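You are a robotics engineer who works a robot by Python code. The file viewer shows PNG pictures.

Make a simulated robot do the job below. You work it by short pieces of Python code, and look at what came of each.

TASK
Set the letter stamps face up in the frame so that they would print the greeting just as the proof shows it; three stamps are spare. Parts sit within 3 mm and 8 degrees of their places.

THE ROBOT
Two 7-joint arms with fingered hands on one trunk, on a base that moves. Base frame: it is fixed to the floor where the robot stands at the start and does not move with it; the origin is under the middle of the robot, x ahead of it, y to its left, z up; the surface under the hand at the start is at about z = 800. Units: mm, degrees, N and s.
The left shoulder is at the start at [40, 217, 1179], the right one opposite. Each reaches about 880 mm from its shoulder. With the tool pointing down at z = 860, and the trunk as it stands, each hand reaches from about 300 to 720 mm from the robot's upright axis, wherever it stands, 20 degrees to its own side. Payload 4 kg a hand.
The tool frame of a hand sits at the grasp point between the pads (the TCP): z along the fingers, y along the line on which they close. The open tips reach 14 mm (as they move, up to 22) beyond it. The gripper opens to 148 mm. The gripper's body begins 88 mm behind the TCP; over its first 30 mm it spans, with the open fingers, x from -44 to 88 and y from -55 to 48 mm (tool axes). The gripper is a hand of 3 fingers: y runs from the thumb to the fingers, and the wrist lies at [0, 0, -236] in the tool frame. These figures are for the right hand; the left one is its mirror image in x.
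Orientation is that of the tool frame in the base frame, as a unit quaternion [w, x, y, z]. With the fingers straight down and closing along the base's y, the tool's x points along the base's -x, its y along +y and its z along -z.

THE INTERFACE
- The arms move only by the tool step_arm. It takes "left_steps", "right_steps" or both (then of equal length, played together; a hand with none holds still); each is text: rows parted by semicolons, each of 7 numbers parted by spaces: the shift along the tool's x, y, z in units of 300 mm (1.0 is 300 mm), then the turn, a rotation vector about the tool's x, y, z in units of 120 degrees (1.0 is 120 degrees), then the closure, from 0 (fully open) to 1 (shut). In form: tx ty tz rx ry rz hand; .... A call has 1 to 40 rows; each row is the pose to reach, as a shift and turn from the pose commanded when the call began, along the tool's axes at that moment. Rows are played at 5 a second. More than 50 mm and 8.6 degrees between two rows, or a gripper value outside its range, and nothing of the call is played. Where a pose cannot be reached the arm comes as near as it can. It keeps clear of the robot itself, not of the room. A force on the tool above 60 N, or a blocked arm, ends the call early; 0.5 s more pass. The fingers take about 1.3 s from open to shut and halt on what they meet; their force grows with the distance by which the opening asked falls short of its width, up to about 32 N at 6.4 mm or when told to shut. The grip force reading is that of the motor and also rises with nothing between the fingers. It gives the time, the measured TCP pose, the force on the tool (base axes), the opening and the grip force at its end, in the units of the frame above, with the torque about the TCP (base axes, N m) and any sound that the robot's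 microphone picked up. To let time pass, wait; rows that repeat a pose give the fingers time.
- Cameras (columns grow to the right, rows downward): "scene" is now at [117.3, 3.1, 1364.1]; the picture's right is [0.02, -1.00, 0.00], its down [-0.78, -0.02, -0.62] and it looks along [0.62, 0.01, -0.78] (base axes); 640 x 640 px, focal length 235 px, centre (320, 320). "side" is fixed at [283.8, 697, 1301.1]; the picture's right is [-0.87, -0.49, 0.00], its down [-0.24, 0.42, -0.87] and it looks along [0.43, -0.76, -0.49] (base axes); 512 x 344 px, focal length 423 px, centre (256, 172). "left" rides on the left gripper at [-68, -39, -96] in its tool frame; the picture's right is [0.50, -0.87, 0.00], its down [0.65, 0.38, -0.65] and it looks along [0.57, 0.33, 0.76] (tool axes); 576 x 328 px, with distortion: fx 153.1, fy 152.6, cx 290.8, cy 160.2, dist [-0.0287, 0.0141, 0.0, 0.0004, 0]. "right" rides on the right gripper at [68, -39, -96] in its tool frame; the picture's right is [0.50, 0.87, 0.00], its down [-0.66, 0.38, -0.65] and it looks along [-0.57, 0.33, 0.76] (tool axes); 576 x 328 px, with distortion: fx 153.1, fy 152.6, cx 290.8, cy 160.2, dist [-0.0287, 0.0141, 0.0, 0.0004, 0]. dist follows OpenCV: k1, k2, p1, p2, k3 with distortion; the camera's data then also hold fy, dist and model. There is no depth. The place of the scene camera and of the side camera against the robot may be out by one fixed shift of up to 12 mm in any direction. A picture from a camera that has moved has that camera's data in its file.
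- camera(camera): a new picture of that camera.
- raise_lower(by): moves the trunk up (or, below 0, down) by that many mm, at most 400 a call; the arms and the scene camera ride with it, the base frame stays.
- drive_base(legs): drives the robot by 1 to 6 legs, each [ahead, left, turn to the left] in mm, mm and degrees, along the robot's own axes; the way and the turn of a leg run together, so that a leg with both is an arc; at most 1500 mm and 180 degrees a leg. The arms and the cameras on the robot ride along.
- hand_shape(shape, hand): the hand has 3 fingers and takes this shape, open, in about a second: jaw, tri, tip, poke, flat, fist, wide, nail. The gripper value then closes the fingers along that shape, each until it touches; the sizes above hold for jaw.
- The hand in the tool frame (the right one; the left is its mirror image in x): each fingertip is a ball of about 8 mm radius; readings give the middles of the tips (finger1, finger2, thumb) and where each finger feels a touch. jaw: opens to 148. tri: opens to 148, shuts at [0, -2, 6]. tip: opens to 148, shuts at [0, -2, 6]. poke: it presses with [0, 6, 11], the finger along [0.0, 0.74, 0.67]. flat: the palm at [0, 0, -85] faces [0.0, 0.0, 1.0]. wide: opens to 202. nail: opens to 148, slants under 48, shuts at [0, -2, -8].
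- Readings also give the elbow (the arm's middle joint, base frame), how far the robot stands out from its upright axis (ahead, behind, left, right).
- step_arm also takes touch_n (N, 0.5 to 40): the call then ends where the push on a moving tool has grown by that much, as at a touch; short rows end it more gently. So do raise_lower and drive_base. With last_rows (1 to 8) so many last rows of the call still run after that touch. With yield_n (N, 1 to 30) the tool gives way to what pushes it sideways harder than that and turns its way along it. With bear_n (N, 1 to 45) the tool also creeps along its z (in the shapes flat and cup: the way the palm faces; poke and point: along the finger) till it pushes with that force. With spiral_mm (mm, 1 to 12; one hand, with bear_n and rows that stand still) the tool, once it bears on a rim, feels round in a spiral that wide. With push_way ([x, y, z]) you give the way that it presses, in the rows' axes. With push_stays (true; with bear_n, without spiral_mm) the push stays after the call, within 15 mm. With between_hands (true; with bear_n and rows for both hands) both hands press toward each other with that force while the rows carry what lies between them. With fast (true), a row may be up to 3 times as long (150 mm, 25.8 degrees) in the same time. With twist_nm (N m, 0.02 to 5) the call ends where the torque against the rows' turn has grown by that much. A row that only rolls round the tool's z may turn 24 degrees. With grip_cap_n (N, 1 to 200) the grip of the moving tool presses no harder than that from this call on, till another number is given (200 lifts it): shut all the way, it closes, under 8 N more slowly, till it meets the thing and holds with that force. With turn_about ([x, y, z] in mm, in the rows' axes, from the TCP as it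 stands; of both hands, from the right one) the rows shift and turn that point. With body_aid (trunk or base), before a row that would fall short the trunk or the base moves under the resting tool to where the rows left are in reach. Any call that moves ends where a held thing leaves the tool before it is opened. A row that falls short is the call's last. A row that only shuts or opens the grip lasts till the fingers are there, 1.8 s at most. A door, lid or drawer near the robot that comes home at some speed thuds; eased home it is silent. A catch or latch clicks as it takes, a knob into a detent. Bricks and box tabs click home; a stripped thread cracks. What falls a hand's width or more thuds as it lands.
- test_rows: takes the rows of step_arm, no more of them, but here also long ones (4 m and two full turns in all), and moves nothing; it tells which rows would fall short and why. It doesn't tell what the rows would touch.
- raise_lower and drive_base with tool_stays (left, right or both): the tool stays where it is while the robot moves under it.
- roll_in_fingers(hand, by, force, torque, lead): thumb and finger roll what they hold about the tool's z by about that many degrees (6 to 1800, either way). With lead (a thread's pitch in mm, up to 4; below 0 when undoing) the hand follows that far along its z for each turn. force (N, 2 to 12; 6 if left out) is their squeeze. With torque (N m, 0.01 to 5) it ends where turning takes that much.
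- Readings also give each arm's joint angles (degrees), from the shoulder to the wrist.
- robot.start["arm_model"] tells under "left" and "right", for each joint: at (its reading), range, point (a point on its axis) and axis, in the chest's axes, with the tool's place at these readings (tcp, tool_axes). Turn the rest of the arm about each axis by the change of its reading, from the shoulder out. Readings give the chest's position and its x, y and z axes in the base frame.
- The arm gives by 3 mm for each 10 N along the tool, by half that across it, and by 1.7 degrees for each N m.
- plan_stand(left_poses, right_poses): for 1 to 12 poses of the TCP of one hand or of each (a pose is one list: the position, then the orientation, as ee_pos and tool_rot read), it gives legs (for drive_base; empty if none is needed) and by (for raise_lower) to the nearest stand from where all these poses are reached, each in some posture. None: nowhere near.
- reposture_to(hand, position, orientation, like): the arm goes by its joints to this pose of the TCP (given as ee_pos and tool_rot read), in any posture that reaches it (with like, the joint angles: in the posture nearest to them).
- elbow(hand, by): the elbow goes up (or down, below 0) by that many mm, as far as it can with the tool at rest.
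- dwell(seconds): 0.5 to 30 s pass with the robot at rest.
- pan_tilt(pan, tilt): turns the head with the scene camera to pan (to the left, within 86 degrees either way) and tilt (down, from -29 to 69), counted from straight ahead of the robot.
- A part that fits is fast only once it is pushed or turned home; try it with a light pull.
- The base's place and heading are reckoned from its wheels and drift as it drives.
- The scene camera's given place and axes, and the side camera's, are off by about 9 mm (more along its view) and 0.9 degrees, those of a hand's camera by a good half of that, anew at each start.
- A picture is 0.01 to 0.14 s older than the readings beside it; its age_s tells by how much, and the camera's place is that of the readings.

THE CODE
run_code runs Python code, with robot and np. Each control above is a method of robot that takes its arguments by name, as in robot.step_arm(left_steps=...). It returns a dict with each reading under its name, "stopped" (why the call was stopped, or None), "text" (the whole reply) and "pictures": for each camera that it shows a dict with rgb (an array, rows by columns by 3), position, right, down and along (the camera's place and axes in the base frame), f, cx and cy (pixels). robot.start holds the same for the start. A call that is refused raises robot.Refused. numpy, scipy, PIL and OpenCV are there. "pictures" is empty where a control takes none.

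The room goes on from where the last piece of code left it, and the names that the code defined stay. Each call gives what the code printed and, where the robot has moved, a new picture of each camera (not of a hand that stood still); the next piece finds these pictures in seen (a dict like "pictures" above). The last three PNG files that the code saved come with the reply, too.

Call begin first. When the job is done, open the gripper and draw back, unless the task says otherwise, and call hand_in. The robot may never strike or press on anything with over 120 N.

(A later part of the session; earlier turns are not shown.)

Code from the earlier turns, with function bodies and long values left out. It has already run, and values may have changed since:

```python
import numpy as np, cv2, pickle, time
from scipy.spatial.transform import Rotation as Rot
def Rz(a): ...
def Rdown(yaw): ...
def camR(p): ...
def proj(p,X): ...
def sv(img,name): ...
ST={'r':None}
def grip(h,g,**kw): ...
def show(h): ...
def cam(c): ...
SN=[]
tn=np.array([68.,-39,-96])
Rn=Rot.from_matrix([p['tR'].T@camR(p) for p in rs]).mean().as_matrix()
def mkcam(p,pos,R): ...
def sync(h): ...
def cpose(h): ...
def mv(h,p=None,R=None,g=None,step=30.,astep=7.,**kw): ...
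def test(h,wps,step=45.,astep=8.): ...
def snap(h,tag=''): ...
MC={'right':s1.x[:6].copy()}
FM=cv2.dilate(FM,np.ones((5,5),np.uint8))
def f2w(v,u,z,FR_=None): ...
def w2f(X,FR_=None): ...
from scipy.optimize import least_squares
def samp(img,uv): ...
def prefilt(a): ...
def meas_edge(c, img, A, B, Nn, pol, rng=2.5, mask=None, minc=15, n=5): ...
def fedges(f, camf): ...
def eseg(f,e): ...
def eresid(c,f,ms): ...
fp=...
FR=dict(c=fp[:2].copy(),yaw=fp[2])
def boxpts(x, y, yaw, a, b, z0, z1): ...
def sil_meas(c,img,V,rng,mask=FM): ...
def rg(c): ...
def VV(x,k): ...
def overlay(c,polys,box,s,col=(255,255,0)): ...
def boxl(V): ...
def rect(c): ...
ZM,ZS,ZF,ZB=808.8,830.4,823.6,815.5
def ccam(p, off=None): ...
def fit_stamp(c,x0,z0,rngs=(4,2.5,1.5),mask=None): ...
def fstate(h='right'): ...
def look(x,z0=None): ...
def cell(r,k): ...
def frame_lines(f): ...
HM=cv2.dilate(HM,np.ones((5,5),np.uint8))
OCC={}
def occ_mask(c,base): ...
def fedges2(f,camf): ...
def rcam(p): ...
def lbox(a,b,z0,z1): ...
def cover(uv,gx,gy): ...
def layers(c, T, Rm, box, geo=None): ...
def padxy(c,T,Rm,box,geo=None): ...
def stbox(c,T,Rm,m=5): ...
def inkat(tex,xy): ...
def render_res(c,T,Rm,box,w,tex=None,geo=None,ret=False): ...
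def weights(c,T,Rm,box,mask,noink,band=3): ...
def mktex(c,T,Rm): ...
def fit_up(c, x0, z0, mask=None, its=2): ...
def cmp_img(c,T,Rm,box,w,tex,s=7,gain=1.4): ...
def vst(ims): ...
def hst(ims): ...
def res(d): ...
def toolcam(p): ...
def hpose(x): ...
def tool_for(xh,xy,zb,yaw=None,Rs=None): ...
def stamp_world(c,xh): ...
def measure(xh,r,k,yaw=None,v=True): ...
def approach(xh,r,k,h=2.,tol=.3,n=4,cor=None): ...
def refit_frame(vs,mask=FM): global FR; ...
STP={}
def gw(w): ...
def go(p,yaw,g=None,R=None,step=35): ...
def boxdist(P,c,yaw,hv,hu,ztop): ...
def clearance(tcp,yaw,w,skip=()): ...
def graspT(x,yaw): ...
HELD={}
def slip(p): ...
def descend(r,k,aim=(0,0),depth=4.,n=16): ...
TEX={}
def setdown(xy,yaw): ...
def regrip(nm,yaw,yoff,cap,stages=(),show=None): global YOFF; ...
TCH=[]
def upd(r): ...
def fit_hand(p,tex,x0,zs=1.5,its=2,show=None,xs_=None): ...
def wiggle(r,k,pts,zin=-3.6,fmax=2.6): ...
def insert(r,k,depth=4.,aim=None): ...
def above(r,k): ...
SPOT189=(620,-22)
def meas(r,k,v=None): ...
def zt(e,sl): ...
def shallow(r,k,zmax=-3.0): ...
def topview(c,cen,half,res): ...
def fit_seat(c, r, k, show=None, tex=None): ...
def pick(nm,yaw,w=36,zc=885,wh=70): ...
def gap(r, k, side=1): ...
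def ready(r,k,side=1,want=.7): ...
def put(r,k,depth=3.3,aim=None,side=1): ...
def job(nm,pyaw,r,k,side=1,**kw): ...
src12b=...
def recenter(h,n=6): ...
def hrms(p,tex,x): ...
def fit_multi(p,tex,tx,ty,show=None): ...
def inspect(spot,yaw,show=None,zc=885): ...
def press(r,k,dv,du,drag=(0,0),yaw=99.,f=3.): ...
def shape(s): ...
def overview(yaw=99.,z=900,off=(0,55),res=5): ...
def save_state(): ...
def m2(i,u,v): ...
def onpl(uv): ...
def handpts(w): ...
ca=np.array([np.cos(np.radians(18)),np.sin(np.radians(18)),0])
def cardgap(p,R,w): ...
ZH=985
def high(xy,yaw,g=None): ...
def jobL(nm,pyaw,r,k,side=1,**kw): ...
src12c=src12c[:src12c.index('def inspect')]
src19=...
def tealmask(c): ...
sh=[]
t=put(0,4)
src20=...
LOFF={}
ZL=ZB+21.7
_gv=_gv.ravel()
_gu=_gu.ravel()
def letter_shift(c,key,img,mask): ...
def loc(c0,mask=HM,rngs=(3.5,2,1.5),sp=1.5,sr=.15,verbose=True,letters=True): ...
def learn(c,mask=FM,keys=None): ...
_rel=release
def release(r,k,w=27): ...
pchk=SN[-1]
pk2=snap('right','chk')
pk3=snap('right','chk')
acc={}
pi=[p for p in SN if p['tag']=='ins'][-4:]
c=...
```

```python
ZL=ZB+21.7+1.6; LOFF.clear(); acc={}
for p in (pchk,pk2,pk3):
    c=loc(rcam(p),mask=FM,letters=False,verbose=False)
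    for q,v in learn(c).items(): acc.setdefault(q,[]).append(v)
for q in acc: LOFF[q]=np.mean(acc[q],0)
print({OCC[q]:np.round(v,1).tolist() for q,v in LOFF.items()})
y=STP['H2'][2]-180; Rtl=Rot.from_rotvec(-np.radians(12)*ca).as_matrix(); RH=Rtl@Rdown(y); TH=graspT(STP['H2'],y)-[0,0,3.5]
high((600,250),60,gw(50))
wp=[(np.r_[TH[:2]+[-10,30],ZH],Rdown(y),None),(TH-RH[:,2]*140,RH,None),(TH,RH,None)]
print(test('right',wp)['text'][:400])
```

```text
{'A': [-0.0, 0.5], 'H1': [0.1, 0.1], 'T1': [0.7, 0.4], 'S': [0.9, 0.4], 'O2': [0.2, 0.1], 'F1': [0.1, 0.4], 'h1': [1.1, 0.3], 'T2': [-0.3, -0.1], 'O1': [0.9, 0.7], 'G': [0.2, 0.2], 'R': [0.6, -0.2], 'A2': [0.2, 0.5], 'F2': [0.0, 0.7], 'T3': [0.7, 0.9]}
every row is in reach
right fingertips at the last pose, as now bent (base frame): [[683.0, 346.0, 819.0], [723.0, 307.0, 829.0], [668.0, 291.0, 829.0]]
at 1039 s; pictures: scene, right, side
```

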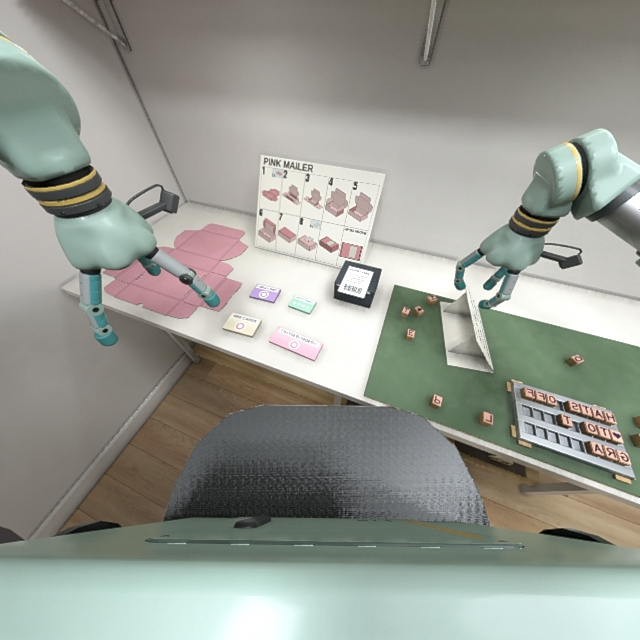

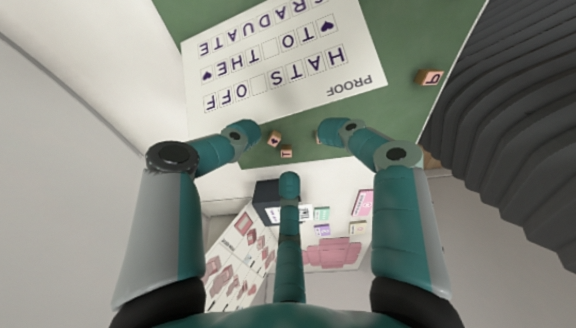

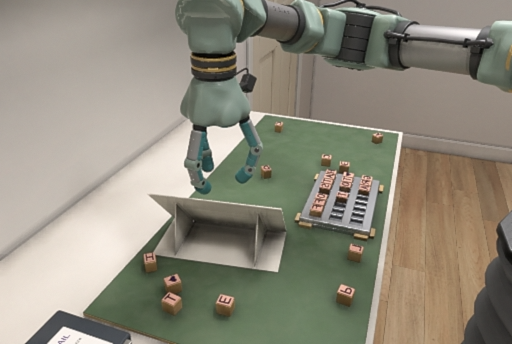

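```python
TH=graspT(STP['H2'],y)-[0,0,2.5]
go(wp[0][0],y); mv('right',TH-RH[:,2]*140,RH,gw(38)); show('right')
mv('right',TH-RH[:,2]*70,RH,step=8); upd(robot.dwell(seconds=0.5)); print(ST['r']['right_mean force']); s1_=cam('side')['rgb']
mv('right',TH-RH[:,2]*30,RH,step=5); upd(robot.dwell(seconds=0.7)); print(ST['r']['right_mean force'],recenter('right',4)); show('right')
p=snap('right','hover'); c=rcam(p); x1,er=fit_up(c,[*STP['H2'][:2],y],ZM,its=2); print(x1,er); texH=mktex(c,np.r_[x1[:2],ZM],Rz(x1[2]))
sc_=cam('scene')['rgb']
sv(hst([cv2.resize(cam('side')['rgb'][100:320,60:260],None,fx=3,fy=3,interpolation=cv2.INTER_CUBIC),cv2.resize(sc_[220:350,380:510],None,fx=5,fy=5,interpolation=cv2.INTER_CUBIC)]),'a.png')
```

```text
right t 1043.0 p [682.3 343.1 970.4] yaw -45.2 z [ 0.07 -0.2  -0.98] F [0.5, -0.2, -0.4] w 39.0 gf 0.0 J [88.8, 31.8, -82.3, 66.1, -150.6, 131.1, 149.6]
[-0.09, 0.26, -0.08]
[0.07, 0.06, 0.18] [-0.89  1.39 -0.29 -0.04 -0.17  0.06]
right t 1048.6 p [689.  323.5 862. ] yaw -45.2 z [ 0.07 -0.2  -0.98] F [0.1, 0.7, -0.4] w 37.9 gf 0.1 J [76.1, 32.7, -78.0, 64.0, -151.9, 118.9, 154.4]
[694.97 318.93 -44.19] 5.60237337615297
at 1049 s; pictures: scene, right, side, a.png
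```

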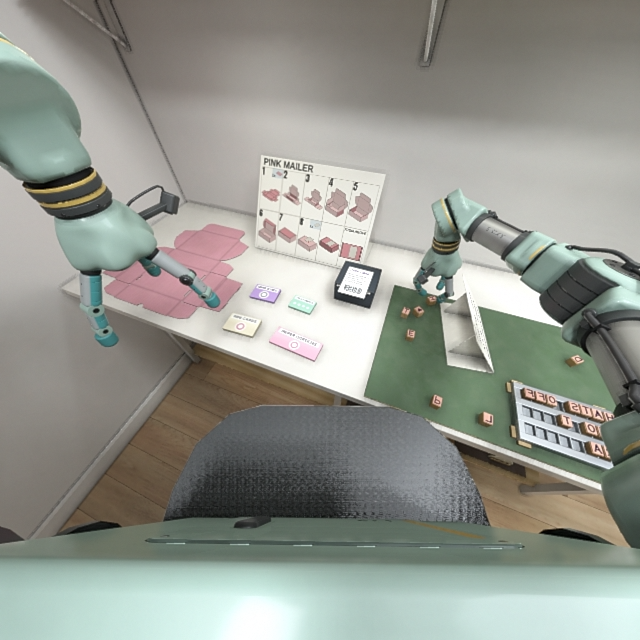

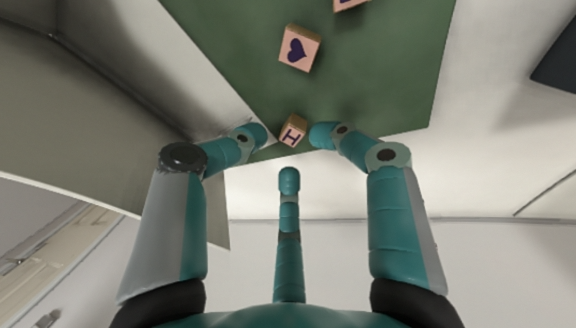

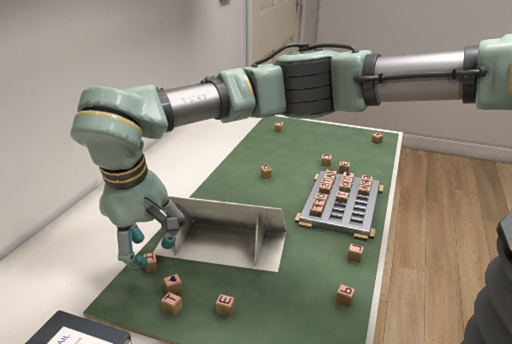

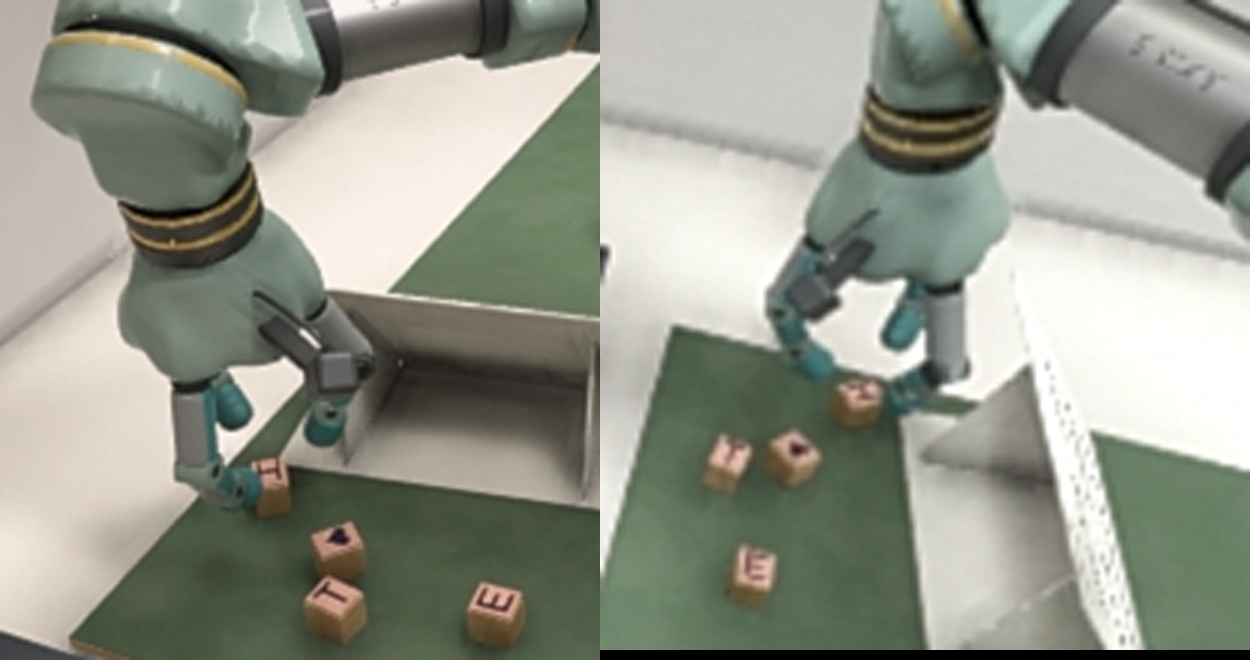

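```python
TH=graspT(x1,x1[2])-[0,0,2.5]
print(cardgap(TH,RH,38),cardgap(TH+[0,0,12],RH,38))
mv('right',TH+[0,0,12],RH,step=4); upd(robot.dwell(seconds=0.5)); fstate()
mv('right',TH,RH,step=3); upd(robot.dwell(seconds=0.5)); fstate()
assert not ST['r'].get('right_touch') and np.abs(ST['r']['right_mean force']).max()<1.2
grip('right',1.0,grip_cap_n=5); upd(robot.dwell(seconds=0.8)); fstate()
mv('right',TH-RH[:,2]*12,RH,step=3); upd(robot.dwell(seconds=0.5)); fstate()
p=snap('right','held')
sv(overlay(p,[],(255,110,325,180),5),'a.png')
```

```text
10.008846048529964 10.655860969136786
w 37.9 gf 0.0 tips [[24.4, 12.8, 6.8], [-23.3, 14.1, 6.1], [-0.2, -26.2, 6.1]] touch None F [0.05, 0.0, -0.3]
w 37.9 gf 0.0 tips [[24.4, 12.8, 6.8], [-23.3, 14.1, 6.1], [-0.2, -26.2, 6.1]] touch None F [0.19, -0.2, 0.26]
w 14.5 gf 5.2 tips [[15.7, 9.2, 6.3], [-17.9, 8.8, 4.8], [0.0, -7.4, 5.3]] touch [[10.2, 8.9, 6.4], [-12.1, 8.9, 4.5], [0.4, -2.2, 5.1]] F [0.12, 0.08, 0.16]
w 14.6 gf 4.7 tips [[15.7, 9.2, 6.3], [-17.9, 8.8, 4.8], [0.0, -7.4, 5.3]] touch [[10.2, 9.2, 5.6], [-11.8, 8.8, 4.6], [0.3, -2.7, 5.3]] F [-0.2, -0.15, -0.17]
at 1056 s; pictures: scene, right, side, a.png
```

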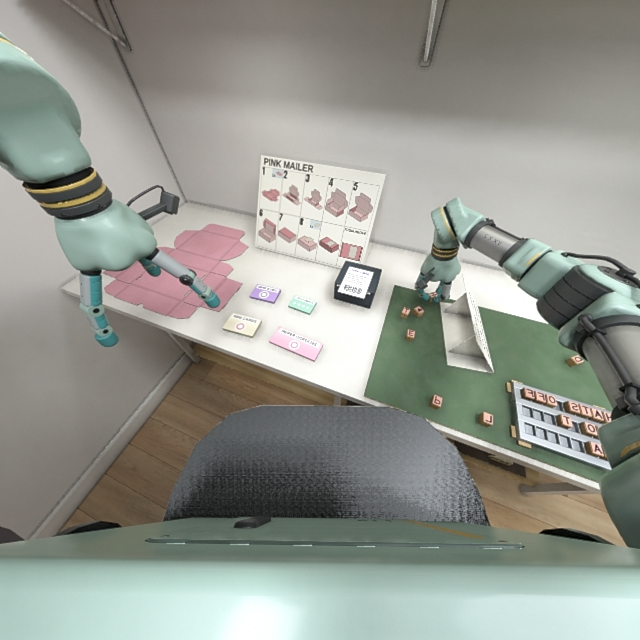

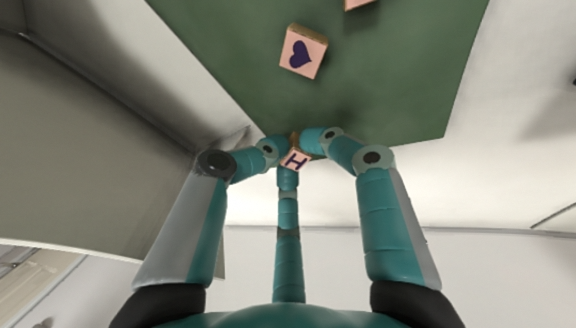

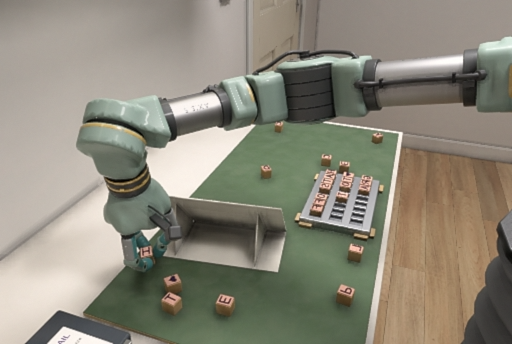

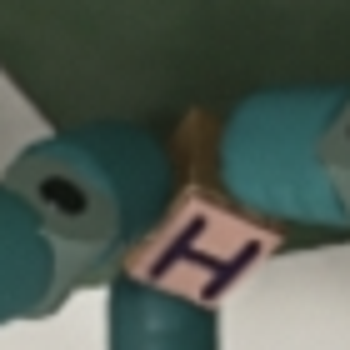

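```python
src21 = r'''
def fit_multi(p,tex,tx,ty,show=None,ys=(0,)):
    cand=sorted([(hrms(p,tex,[tx,ty+dy,z,t,ry,0]),ty+dy,z,t,ry) for dy in (-1,0,1) for z in ((-3,-4.5,-6) if len(ys)==1 else (0,-1.5,-3,-4.5)) for t in (2,-3,-8,-13) for ry in ys])
    _,y,z,t,ry=cand[0]; x=fit_hand(p,tex,[tx,y,z,t,ry,0],zs=2.,show=show,xs_=.25 if len(ys)==1 else .8,its=3)
    return x,hrms(p,tex,x)
def setdown(xy,yaw,letter_yaw):
    P_,R=tool_for(HELD['xh'],xy,ZM,yaw=yaw)
    go(P_+[0,0,38],yaw,R=R); mv('right',P_+[0,0,5],R,step=6)
    for dz in (3,2,1,0,-1,-2,-3,-4):
        mv('right',P_+[0,0,dz],R); upd(robot.dwell(seconds=0.5)); F=ST['r']['right_mean force']
        if F[2]>.9: break
    print('down at',dz,F)
    grip('right',gw(38)); upd(robot.dwell(seconds=0.5)); mv('right',P_+[0,0,25],R,step=6); mv('right',P_+[0,0,50],Rdown(yaw),step=10)
    STP[HELD['nm']]=np.r_[xy,letter_yaw]
'''
open('h21.py','w').write(src21); exec(src21)
HELD.update(nm='H2',tex=texH,x=STP.pop('H2'))
mv('right',TH-RH[:,2]*155,RH,step=12); mv('right',np.r_[cpose('right')[0][:2],ZH+5],Rdown(y))
go([*SPOT189,ZH],150,step=28); TCH.clear(); go([*SPOT189,900],189.4); mv('right',[*SPOT189,865],step=10)
for i in range(3): upd(robot.dwell(seconds=0.5))
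t=np.mean(TCH,0); print(t); recenter('right'); sh=[]
p=snap('right','held'); HELD['xh'],er=fit_multi(p,texH,-(t[0,0]+t[1,0])/2,t[2,1]+9.3,sh,ys=(-10,-5,0,5,10)); HELD['ref']=p; HELD['yaw']=FR['yaw']+180
sv(sh[0],'a.png')
```

```text
[[  9.68   7.96   6.18]
 [-12.02   7.82   3.9 ]
 [ -0.32  -1.82   4.84]]
in hand: top [ 1.12  7.1  -0.32] rot [1.38 4.98 0.48] bottom [ -0.76   7.62 -21.93] rms 6.7
at 1071 s; pictures: scene, right, side, a.png
```

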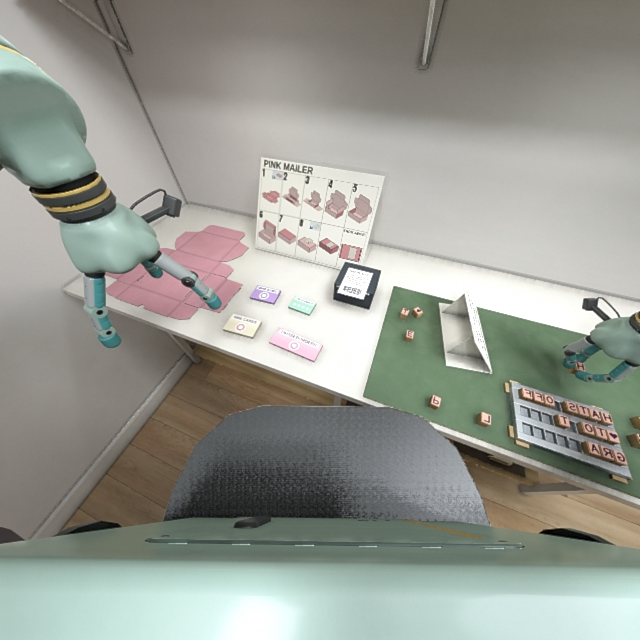

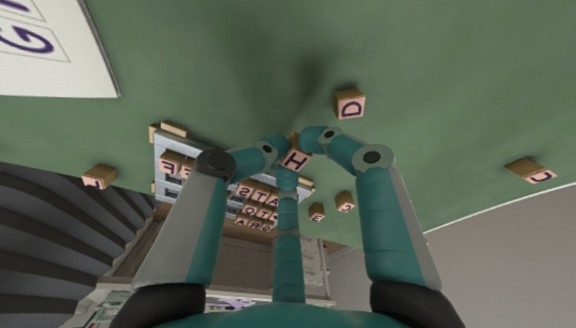

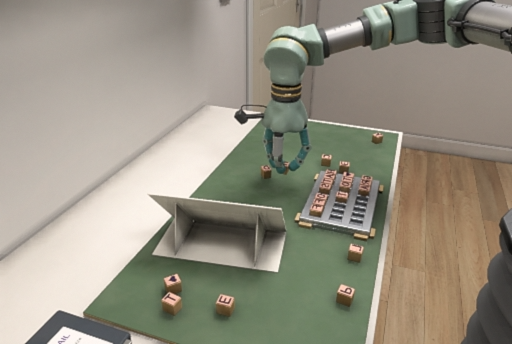

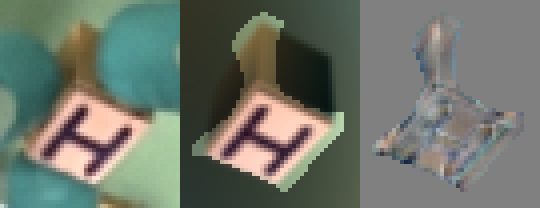

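```python
setdown((610,15),170,170)
job('H2',170,0,5)
```

```text
down at -2 [0.46, -0.23, 2.78]
H2 fit [609.57  14.66 171.17] moved [-0.43 -0.34  1.17] rms 3.9 cmd-real [ 0.94 -1.66  0.58]
in hand: top [ 0.9   3.17 -4.65] rot [ 0.12 -0.45 -0.15] bottom [  1.07   3.22 -26.35] rms 4.8
touch x 0.76 y 5.49 z [5.97 6.24 5.69] fy [7.93 9.13] off [-0.23 -0.21 -0.89  0.01  0.13 -0.05]
in hand: top [ 0.91  4.68 -3.53] rot [-1.62  0.38  0.84] bottom [  0.77   4.07 -25.22] rms 6.5
 e -0.7 -0.1 7.6 F -0.0 -0.3 0.1 s 0.2 -0.1 n14
 e -0.3 -0.2 4.3 F -0.1 0.0 -0.3 s 0.2 -0.1 n13
 e 1.0 0.6 2.0 F -0.2 -0.3 0.0 s 0.2 -0.1 n8
 e 1.0 0.5 2.1 F -0.1 0.0 -0.1 s 0.2 -0.1 n8
 e -0.5 -0.4 2.3 F -0.3 -0.2 -0.1 s -0.1 0.0 n11
 e -0.6 -0.1 0.9 F 0.2 0.3 0.2 s 0.1 0.1 n10
 e -0.6 -0.6 -0.3 F 0.1 0.6 1.2 s 0.2 -0.1 n8
 e -0.7 0.1 -2.3 F 0.3 0.0 0.2 s 0.4 -0.3 n8
  down  e -0.6 -0.3 -4.4 F 0.1 0.2 0.5 s -0.1 -0.3 n8
H2 in
  gap -1.8 e -1.1 -0.0 -4.0 F 0.9 0.2 -0.3 s -0.0 -0.5 n8
  gap -1.3 e -1.9 -0.5 -1.7 F 1.2 -0.1 -0.7 s 0.6 -1.2 n8
  gap 0.8
w 27.4 gf 0.1 tips [[18.8, 11.0, 5.7], [-18.3, 9.9, 4.8], [-0.1, -20.6, 5.1]] touch None F [-0.11, -0.13, 0.29]
frame off [ 0.35 -0.2  -0.49  0.01 -0.09  0.03]
shifts {'H2': [0.2, 0.2]}
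at 1123 s; pictures: scene, right, side, a.png
```

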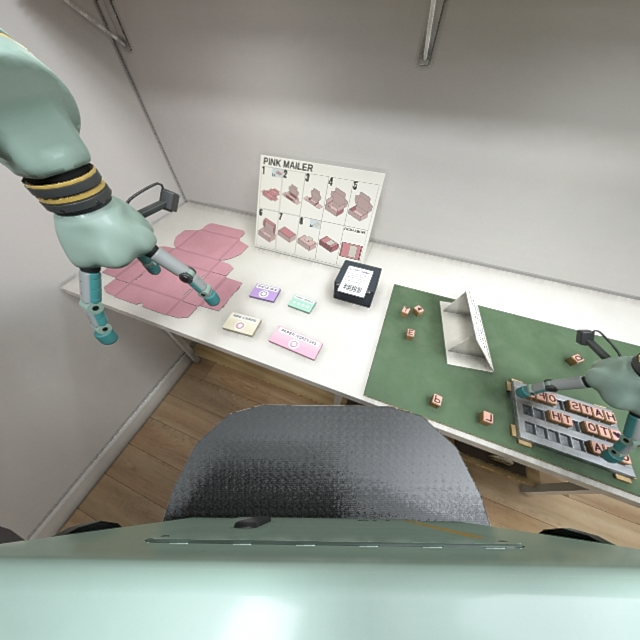

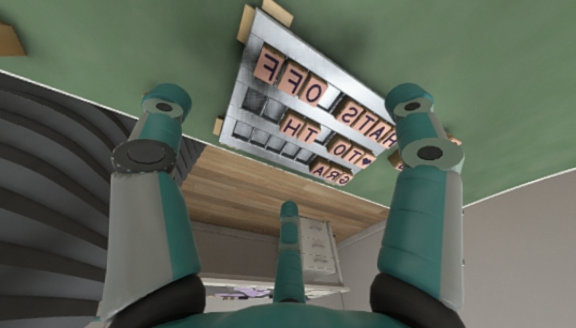

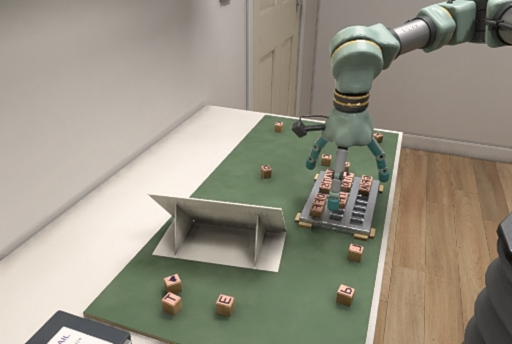

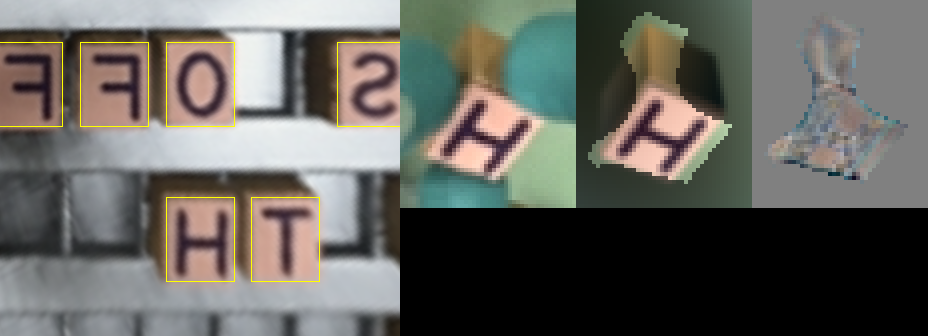

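```python
jobL('E2',10,0,6)
```

```text
E2 fit [537.42 335.15  11.41] moved [ 0.39 -0.42  0.98] rms 4.0 cmd-real [-1.8   0.34 -0.87]
in hand: top [ 0.03  4.94 -4.52] rot [0.14 0.06 0.73] bottom [  0.01   5.   -26.22] rms 5.5
touch x 0.90 y 6.07 z [6.17 6.08 4.98] fy [7.93 8.93] off [-0.03 -0.88  0.22 -0.11 -0.15 -0.01]
in hand: top [ 0.82  6.41 -4.58] rot [-1.58  0.56  0.56] bottom [  0.61   5.82 -26.27] rms 6.9
 e 1.7 0.7 7.4 F -0.0 -0.3 -0.3 s 0.1 0.1 n8
 e -0.8 -0.7 4.1 F 0.2 0.2 0.0 s 0.1 0.1 n10
 e 0.1 0.7 1.9 F -0.1 -0.0 -0.1 s 0.1 0.2 n8
 e -0.7 -0.2 1.5 F 0.0 0.0 -0.5 s 0.1 0.1 n8
 e 0.1 -0.1 0.9 F 0.2 0.1 0.2 s 0.1 0.2 n8
 e -0.2 0.3 0.3 F -0.2 0.2 -0.3 s 0.1 0.2 n8
 e -0.4 0.6 -0.2 F -0.3 -0.1 0.2 s 0.1 0.2 n8
 e -0.8 0.2 -0.8 F 1.0 1.1 2.1 s 0.1 0.3 n8
  side (0, 0) e -0.6 -0.2 -0.5 F 1.1 1.3 1.3 s 0.1 0.2 n8
  down  e -0.4 -0.4 -2.5 F 0.9 -0.0 0.2 s 0.2 0.2 n8
  down  e -0.4 -0.0 -3.2 F 0.6 0.1 0.0 s 0.3 0.2 n9
  down  e -0.3 -0.5 -4.7 F 0.1 0.5 0.2 s 0.3 0.3 n9
E2 in
  gap -1.5 e -1.3 0.6 -3.9 F 1.7 -0.5 0.3 s 0.8 -0.4 n9
  gap -0.2 e -1.4 0.8 -3.3 F 1.3 0.2 -0.4 s 0.7 -0.4 n8
  gap 0.3 e -1.0 0.6 -1.5 F 0.8 0.3 0.2 s 0.5 -0.4 n8
  gap 1.1 e -1.0 0.4 -2.4 F 0.4 -0.3 -0.7 s 0.4 -0.2 n8
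  gap 0.5 e -1.0 0.5 -2.4 F 0.4 -0.3 -0.1 s 0.4 0.0 n8
  gap 0.5 e -2.2 -0.1 -2.6 F 2.5 0.6 0.6 s 0.8 -0.4 n8
  gap 1.2
w 27.4 gf 0.0 tips [[18.5, 11.0, 6.6], [-18.6, 10.6, 5.7], [0.0, -21.2, 5.8]] touch None F [-0.25, 0.49, -0.25]
frame off [ 0.38 -0.39  0.03 -0.   -0.07  0.02]
shifts {'E2': [0.3, 0.2]}
at 1185 s; pictures: scene, right, side, a.png
```

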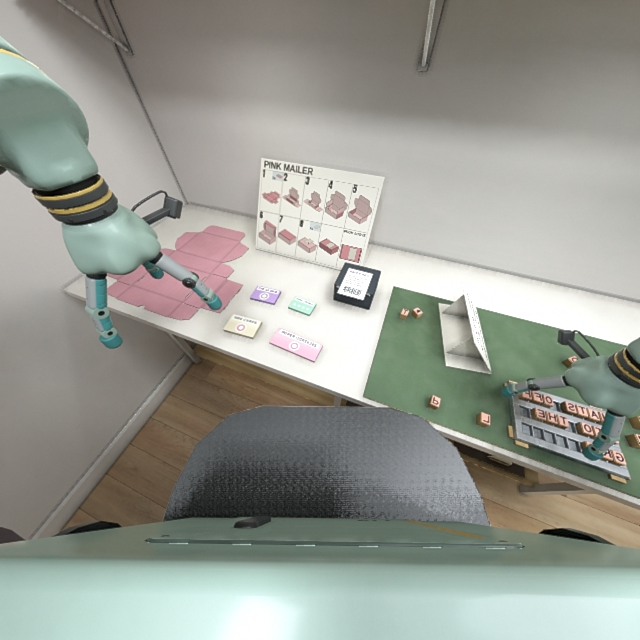

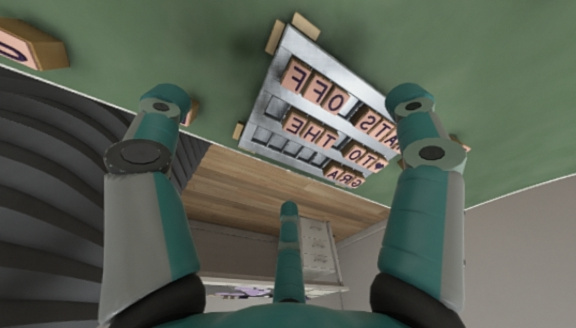

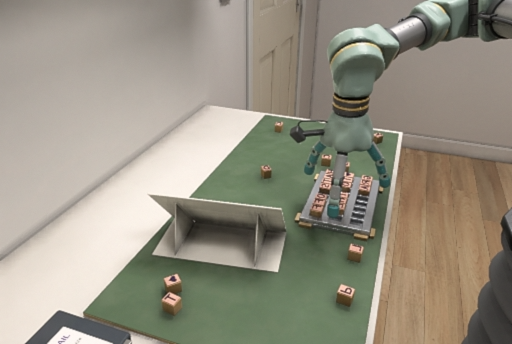

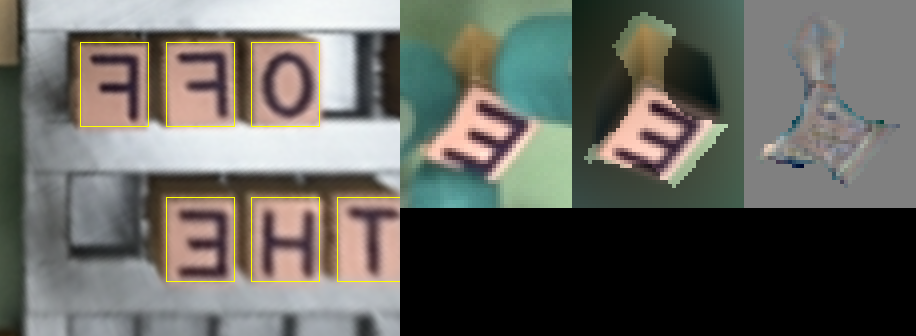

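```python
save_state()
for nm,y in (('T4',0),('T4',180),('h2',237),('h2',57)):
    T=graspT(STP[nm],y); print(nm,y,'stamps',[clearance(T,y,w,(nm,)) for w in (36,33)],'card',[round(cardgap(T+[0,0,dz],Rdown(y),w)) for dz,w in ((0,36),(20,56),(50,56),(80,56))])
```

```text
T4 0 stamps [(np.float64(0.5662465371527095), 'h2'), (np.float64(0.8768000453770011), 'h2')] card [61, 55, 46, 51]
T4 180 stamps [(np.float64(-1.199095491345279), 'h2'), (np.float64(-0.9190214316761605), 'h2')] card [30, 32, 45, 65]
h2 237 stamps [(np.float64(-5.104683784991732), 'T4'), (np.float64(-4.3770123966030745), 'T4')] card [37, 29, 18, 24]
h2 57 stamps [(np.float64(7.811336697011193), 'T4'), (np.float64(7.723318997044348), 'T4')] card [-8, 12, 20, 26]
at 1185 s; pictures: none, as the robot has not moved
```

```python
YOFF=3.
T=graspT(STP['T4'],0); print(clearance(T,0,35,('T4',)))
sh=[]; high(T[:2],0,gw(56)); pick('T4',0,w=35,wh=56); YOFF=4.5
high(SPOT189,FR['yaw']+180); inspect(SPOT189,FR['yaw']+180,show=sh)
# held with its up side away from the camera: stamp yaw = tool yaw
setdown((612,-108),290-360+180,110)
sv(sh[0],'a.png')
```

```text
(np.float64(1.0250326936245724), 'h2')
T4 fit [606.15 371.4    0.33] moved [-0.84 -0.64 -0.03] rms 3.1 cmd-real [-1.4  -0.15 -2.08]
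in hand: top [ 0.55  2.08 -4.79] rot [-0.94 -0.1  -0.4 ] bottom [  0.59   1.73 -26.49] rms 5.2
touch x 0.97 y 5.42 z [6.   5.9  5.97] fy [ 9.93 10.05] off [0.6  0.31 0.41 0.08 0.12 0.11]
in hand: top [ 0.7   5.45 -5.41] rot [-0.34 -1.29  1.18] bottom [  1.19   5.33 -27.11] rms 6.7
down at -1 [-0.1, -0.92, 1.96]
at 1230 s; pictures: scene, right, side, a.png
```

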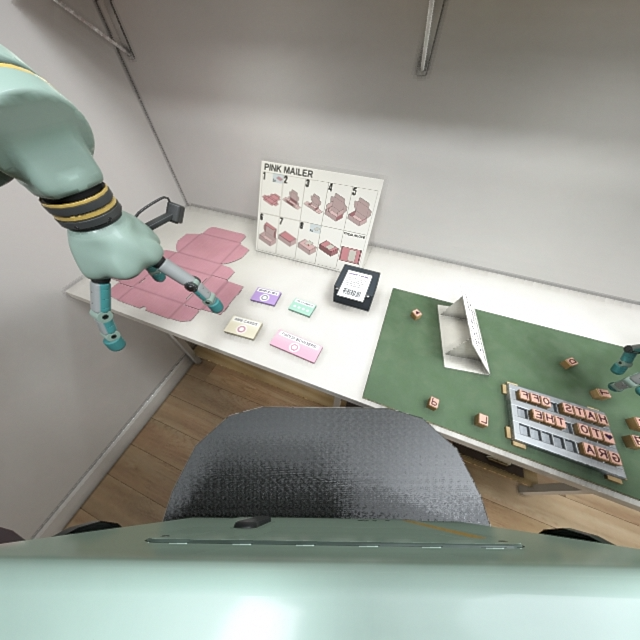

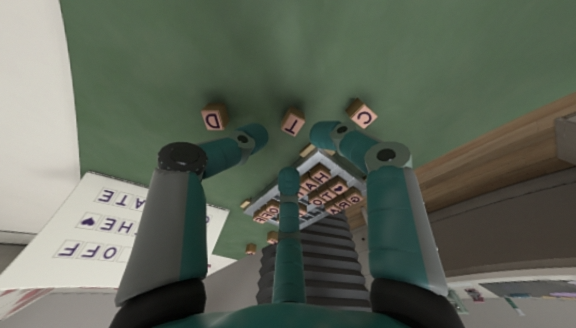

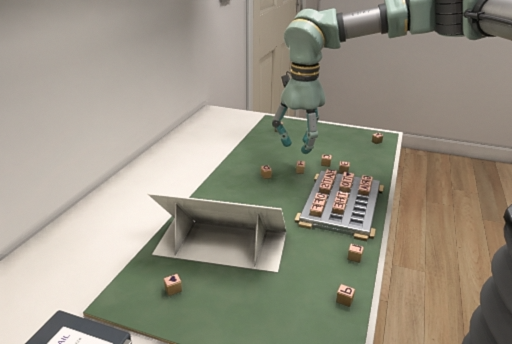

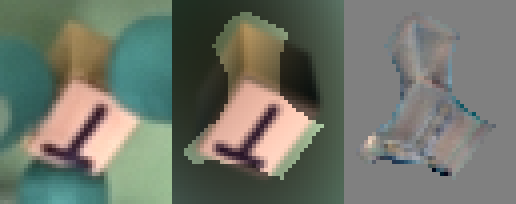

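```python
T=graspT(STP['h2'],237)
sh=[]; high(T[:2],237,gw(56)); pick('h2',237,wh=56)
high(SPOT189,FR['yaw']+180); inspect(SPOT189,FR['yaw']+180,show=sh)
print(cardgap(np.array([610,15,835.]),Rdown(250),40))
setdown((610,15),250,250)
sv(sh[0],'b.png')
job('h2',70,0,7)
```

```text
h2 fit [629.69 341.61 236.61] moved [-0.47  1.06 -0.29] rms 3.8 cmd-real [ 0.67 -1.16  2.07]
in hand: top [-0.62  2.9  -3.08] rot [-0.38  0.66  0.2 ] bottom [ -0.87   2.76 -24.78] rms 5.6
in hand: top [-0.15  3.04 -4.46] rot [-0.24  0.43 -0.29] bottom [ -0.31   2.94 -26.16] rms 5.8
touch x 0.14 y 12.52 z [6.   5.1  4.98] fy [8.42 8.27] off [-0.62  0.13 -1.4  -0.15 -0.14  0.08]
in hand: top [ 0.14 12.42 -5.71] rot [-7.09 -2.44  0.25] bottom [  1.07   9.75 -27.22] rms 8.1
83.93203432140544
down at -4 [0.28, 0.04, 2.37]
h2 fit [610.91  15.64  71.09] moved [0.91 0.64 1.09] rms 4.8 cmd-real [ 0.29  1.15 -0.43]
in hand: top [-2.17  5.15 -6.65] rot [-0.15 -0.3  -0.69] bottom [ -2.06   5.09 -28.35] rms 4.8
in hand: top [-0.85  4.92 -5.21] rot [-0.02 -0.43 -0.59] bottom [ -0.69   4.91 -26.91] rms 5.4
touch x 0.01 y 6.60 z [5.27 5.06 4.87] fy [8.23 8.1 ] off [ 1.1  -0.01  1.41  0.34  0.11  0.01]
in hand: top [ 0.04  6.85 -5.  ] rot [-1.19  2.09 -2.01] bottom [ -0.76   6.42 -26.68] rms 7.8
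 e -0.0 -0.0 6.0 F 0.1 0.0 -0.2 s 0.1 -0.5
 e 0.4 0.2 4.2 F 0.2 0.1 -0.6 s 0.1 -0.5 n13
 e -1.0 0.2 2.9 F -0.3 -0.5 -0.4 s 0.1 -0.5 n13
 e -0.8 0.1 0.6 F -0.2 0.1 0.1 s 0.1 -0.5 n13
 e -1.4 -0.6 0.1 F 0.4 -0.1 0.0 s 0.1 -0.5 n12
 e -0.7 -0.4 -0.6 F 0.5 -0.6 0.2 s 0.1 -0.2 n12
 e -0.4 0.2 -1.0 F -0.2 -0.9 2.2 s 0.2 0.3 n12
  side (0, 0) e -0.8 -0.0 -1.6 F -0.7 -0.4 1.4 s 0.2 0.3 n12
  down  e -1.3 0.1 -2.2 F -0.6 -1.2 2.5 s 1.0 0.6 n12
  side (0, 0.8) e -0.7 -1.3 -3.2 F -0.2 -0.1 0.2 s 1.0 0.3 n12
  down  e -0.2 -1.8 -4.8 F -1.3 0.2 0.2 s 0.8 0.8 n12
h2 in
  gap -1.3 e -0.4 -1.0 -3.9 F -0.7 -0.4 -0.6 s 1.0 0.7 n12
  gap -0.7 e -0.5 -1.1 -1.9 F -0.1 0.3 -0.1 s 1.1 0.4 n12
  gap 0.9 e -1.3 -1.7 -2.7 F 0.1 0.1 0.0 s 1.0 0.6 n12
  gap 0.9
w 27.6 gf 0.0 tips [[19.9, 12.1, 5.9], [-18.9, 11.0, 6.1], [0.1, -21.7, 5.7]] touch [[28.0, 12.4, 9.2], None, None] F [-0.67, 0.0, 0.53]
frame off [ 0.4   0.07 -0.26  0.05 -0.09  0.06]
shifts {'h2': [-0.1, 0.4]}
at 1325 s; pictures: scene, right, side, b.png, a.png
```

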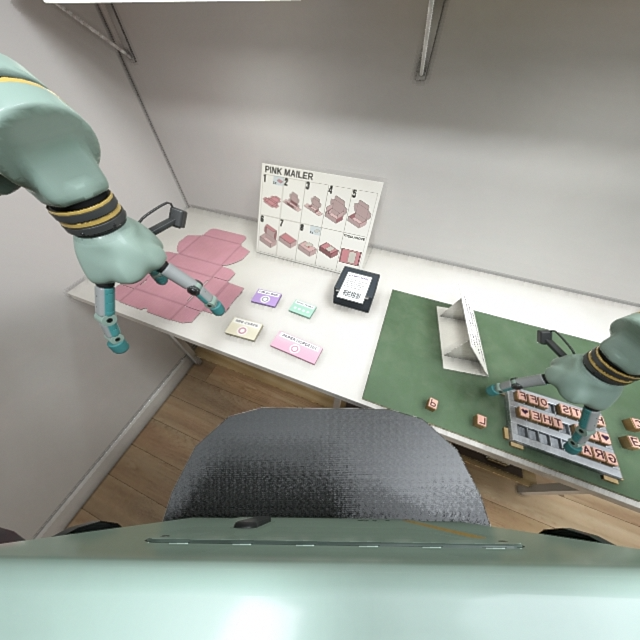

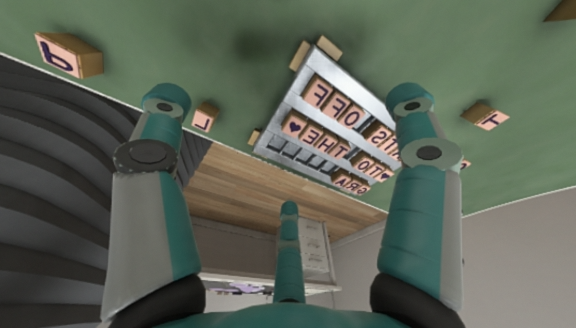

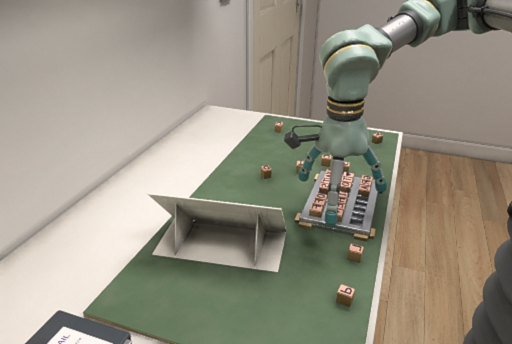

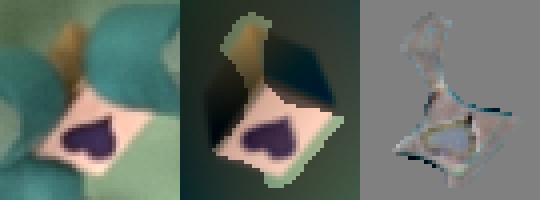

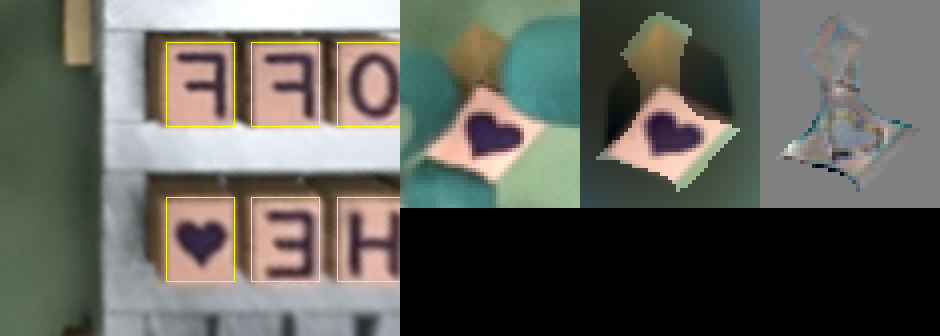

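```python
save_state()
high((480,0),120,0.); r=ST['r']; print(r['chest position'],r['left_ee_pos'],r['trunk travel left (down, up)'])
dz=1179-r['chest position'][2]
if dz>8: upd(robot.raise_lower(by=float(dz)))
r=upd(robot.drive_base(legs=[[-84,-225,0]])); print(r['robot x, y, heading'],r['stopped'],r['chest position']); sync('right'); sync('left'); show('right')
vs=[]
for pp,y in [([490,-20,915],150),([490,-20,895],189),([480,-20,895],100),([500,-40,895],40),([510,-40,895],5)]:
    go(pp,y,0.); upd(robot.dwell(seconds=0.5)); vs.append(snap('right','reg'))
fC=refit_frame(vs); print(recenter('right'))
for p in vs[:2]: loc(rcam(p),mask=FM,letters=False); loc(rcam(p),mask=FM)
for nm,y in (('D',138),('U',-79),('A3',242),('T4',290),('E1',16)):
    T=graspT(STP[nm],y); print(nm,clearance(T,y,36,(nm,)))
```

```text
[7.6, 303.6, 1201.7] [192.7, 711.3, 1082.4] [-372.0, 133.0]
[46.1, 69.4, 29.5] None [48.5, 67.2, 1200.6]
right t 1331.1 p [ 521.6 -235.9  985.1] yaw 120.0 z [-0. -0. -1.] F [0.5, -0.2, 0.9] w 148.2 gf 0.1 J [72.1, 102.4, -71.5, 125.1, -120.8, 107.6, -11.3]
[ 0.05 -0.97 -0.08] dz 0.06758291266934326 46 0.24499141179386472
[ 0.18 -0.97 -0.02] dz 0.4800401418977362 60 0.3454333248280891
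[ 0.08 -1.07 -0.05] dz 0.3735475561324485 135 0.3033160458465479
[ 0.07 -1.06 -0.04] dz 0.3387905476054105 139 0.29395160585512836
[ 1.06 -0.54  0.78  0.08 -0.01 -0.16]
loc n 28 letters 0 err 0.07 d [ 0.63  0.54 -0.42  0.03 -0.01 -0.01]
loc n 62 letters 17 err 0.07 d [ 0.44  1.32 -0.02 -0.03 -0.1   0.16]
loc n 20 letters 0 err 0.10 d [ 0.36  0.31  0.72  0.03 -0.03  0.05]
loc n 54 letters 17 err 0.06 d [ 0.05  0.44  0.74  0.02 -0.09  0.23]
D (np.float64(52.42698071591877), 'T4')
U (np.float64(170.2650827407464), 'C')
A3 (np.float64(142.73417159155053), 'C')
T4 (np.float64(12.654071470007725), 'frame')
E1 (np.float64(18.20433800959499), 'C')
at 1344 s; pictures: scene, right, left, side
```

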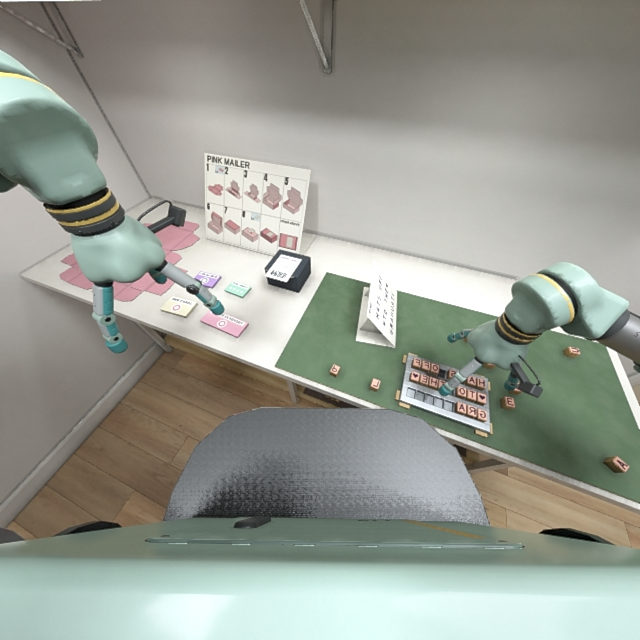

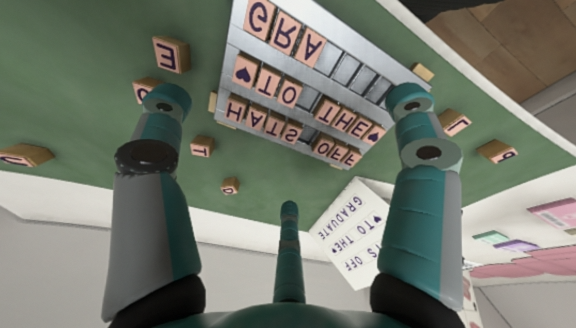

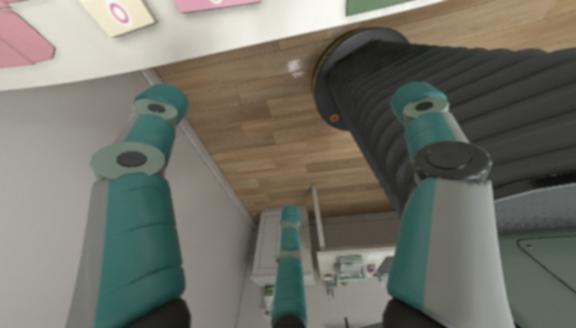

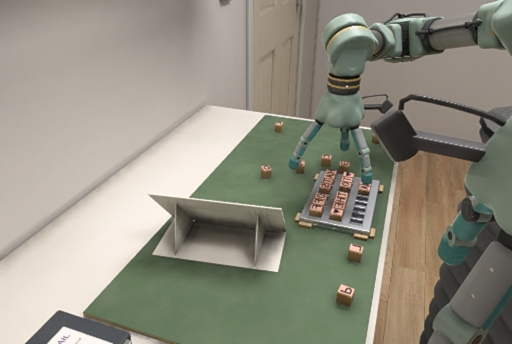

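```python
job('D',138,-1,3)
```

```text
D fit [671.97 -49.29 138.89] moved [ 0.23 -0.73  1.03] rms 3.1 cmd-real [ 0.96 -0.54  1.06]
in hand: top [ 0.06  4.25 -3.67] rot [-0.27  1.02 -0.65] bottom [ -0.33   4.15 -25.37] rms 4.1
in hand: top [ 0.14  4.16 -5.69] rot [ 0.64 -0.66 -0.74] bottom [  0.39   4.4  -27.39] rms 4.2
touch x 0.01 y 9.39 z [6.04 5.1  5.11] fy [8.46 8.06] off [-1.42  1.16 -0.7  -0.01  0.13  0.19]
in hand: top [-0.32  9.62 -4.73] rot [-3.79 -1.03  0.05] bottom [  0.07   8.18 -26.38] rms 7.7
 e 0.4 0.6 7.3 F -0.2 -0.1 -0.2 s 0.0 -0.0
 e 0.4 0.4 4.4 F 0.1 0.1 -0.1 s 0.0 -0.0
 e 0.3 0.3 3.3 F 0.1 -0.1 -0.2 s 0.0 -0.0
 e -0.1 -0.1 1.3 F 0.3 -0.3 -0.1 s 0.0 -0.0
 e -0.1 -0.2 0.1 F 0.3 -0.0 0.4 s 0.0 -0.0
 e -0.9 0.1 -1.0 F -0.1 -0.1 -0.6 s 0.0 -0.0
 e -0.9 0.3 -2.3 F 0.2 0.1 -0.2 s -0.3 0.4
  down  e -0.8 0.3 -3.6 F 0.3 0.0 0.3 s 0.1 0.3
D in
  gap 0.9
w 27.8 gf 0.0 tips [[18.9, 10.4, 5.5], [-19.1, 11.1, 5.3], [-0.3, -21.6, 4.4]] touch None F [-0.27, 0.1, 0.37]
frame off [ 0.05 -0.34  0.6   0.01 -0.15  0.11]
shifts {'D': [0.1, -0.1]}
at 1382 s; pictures: scene, right, side, a.png
```

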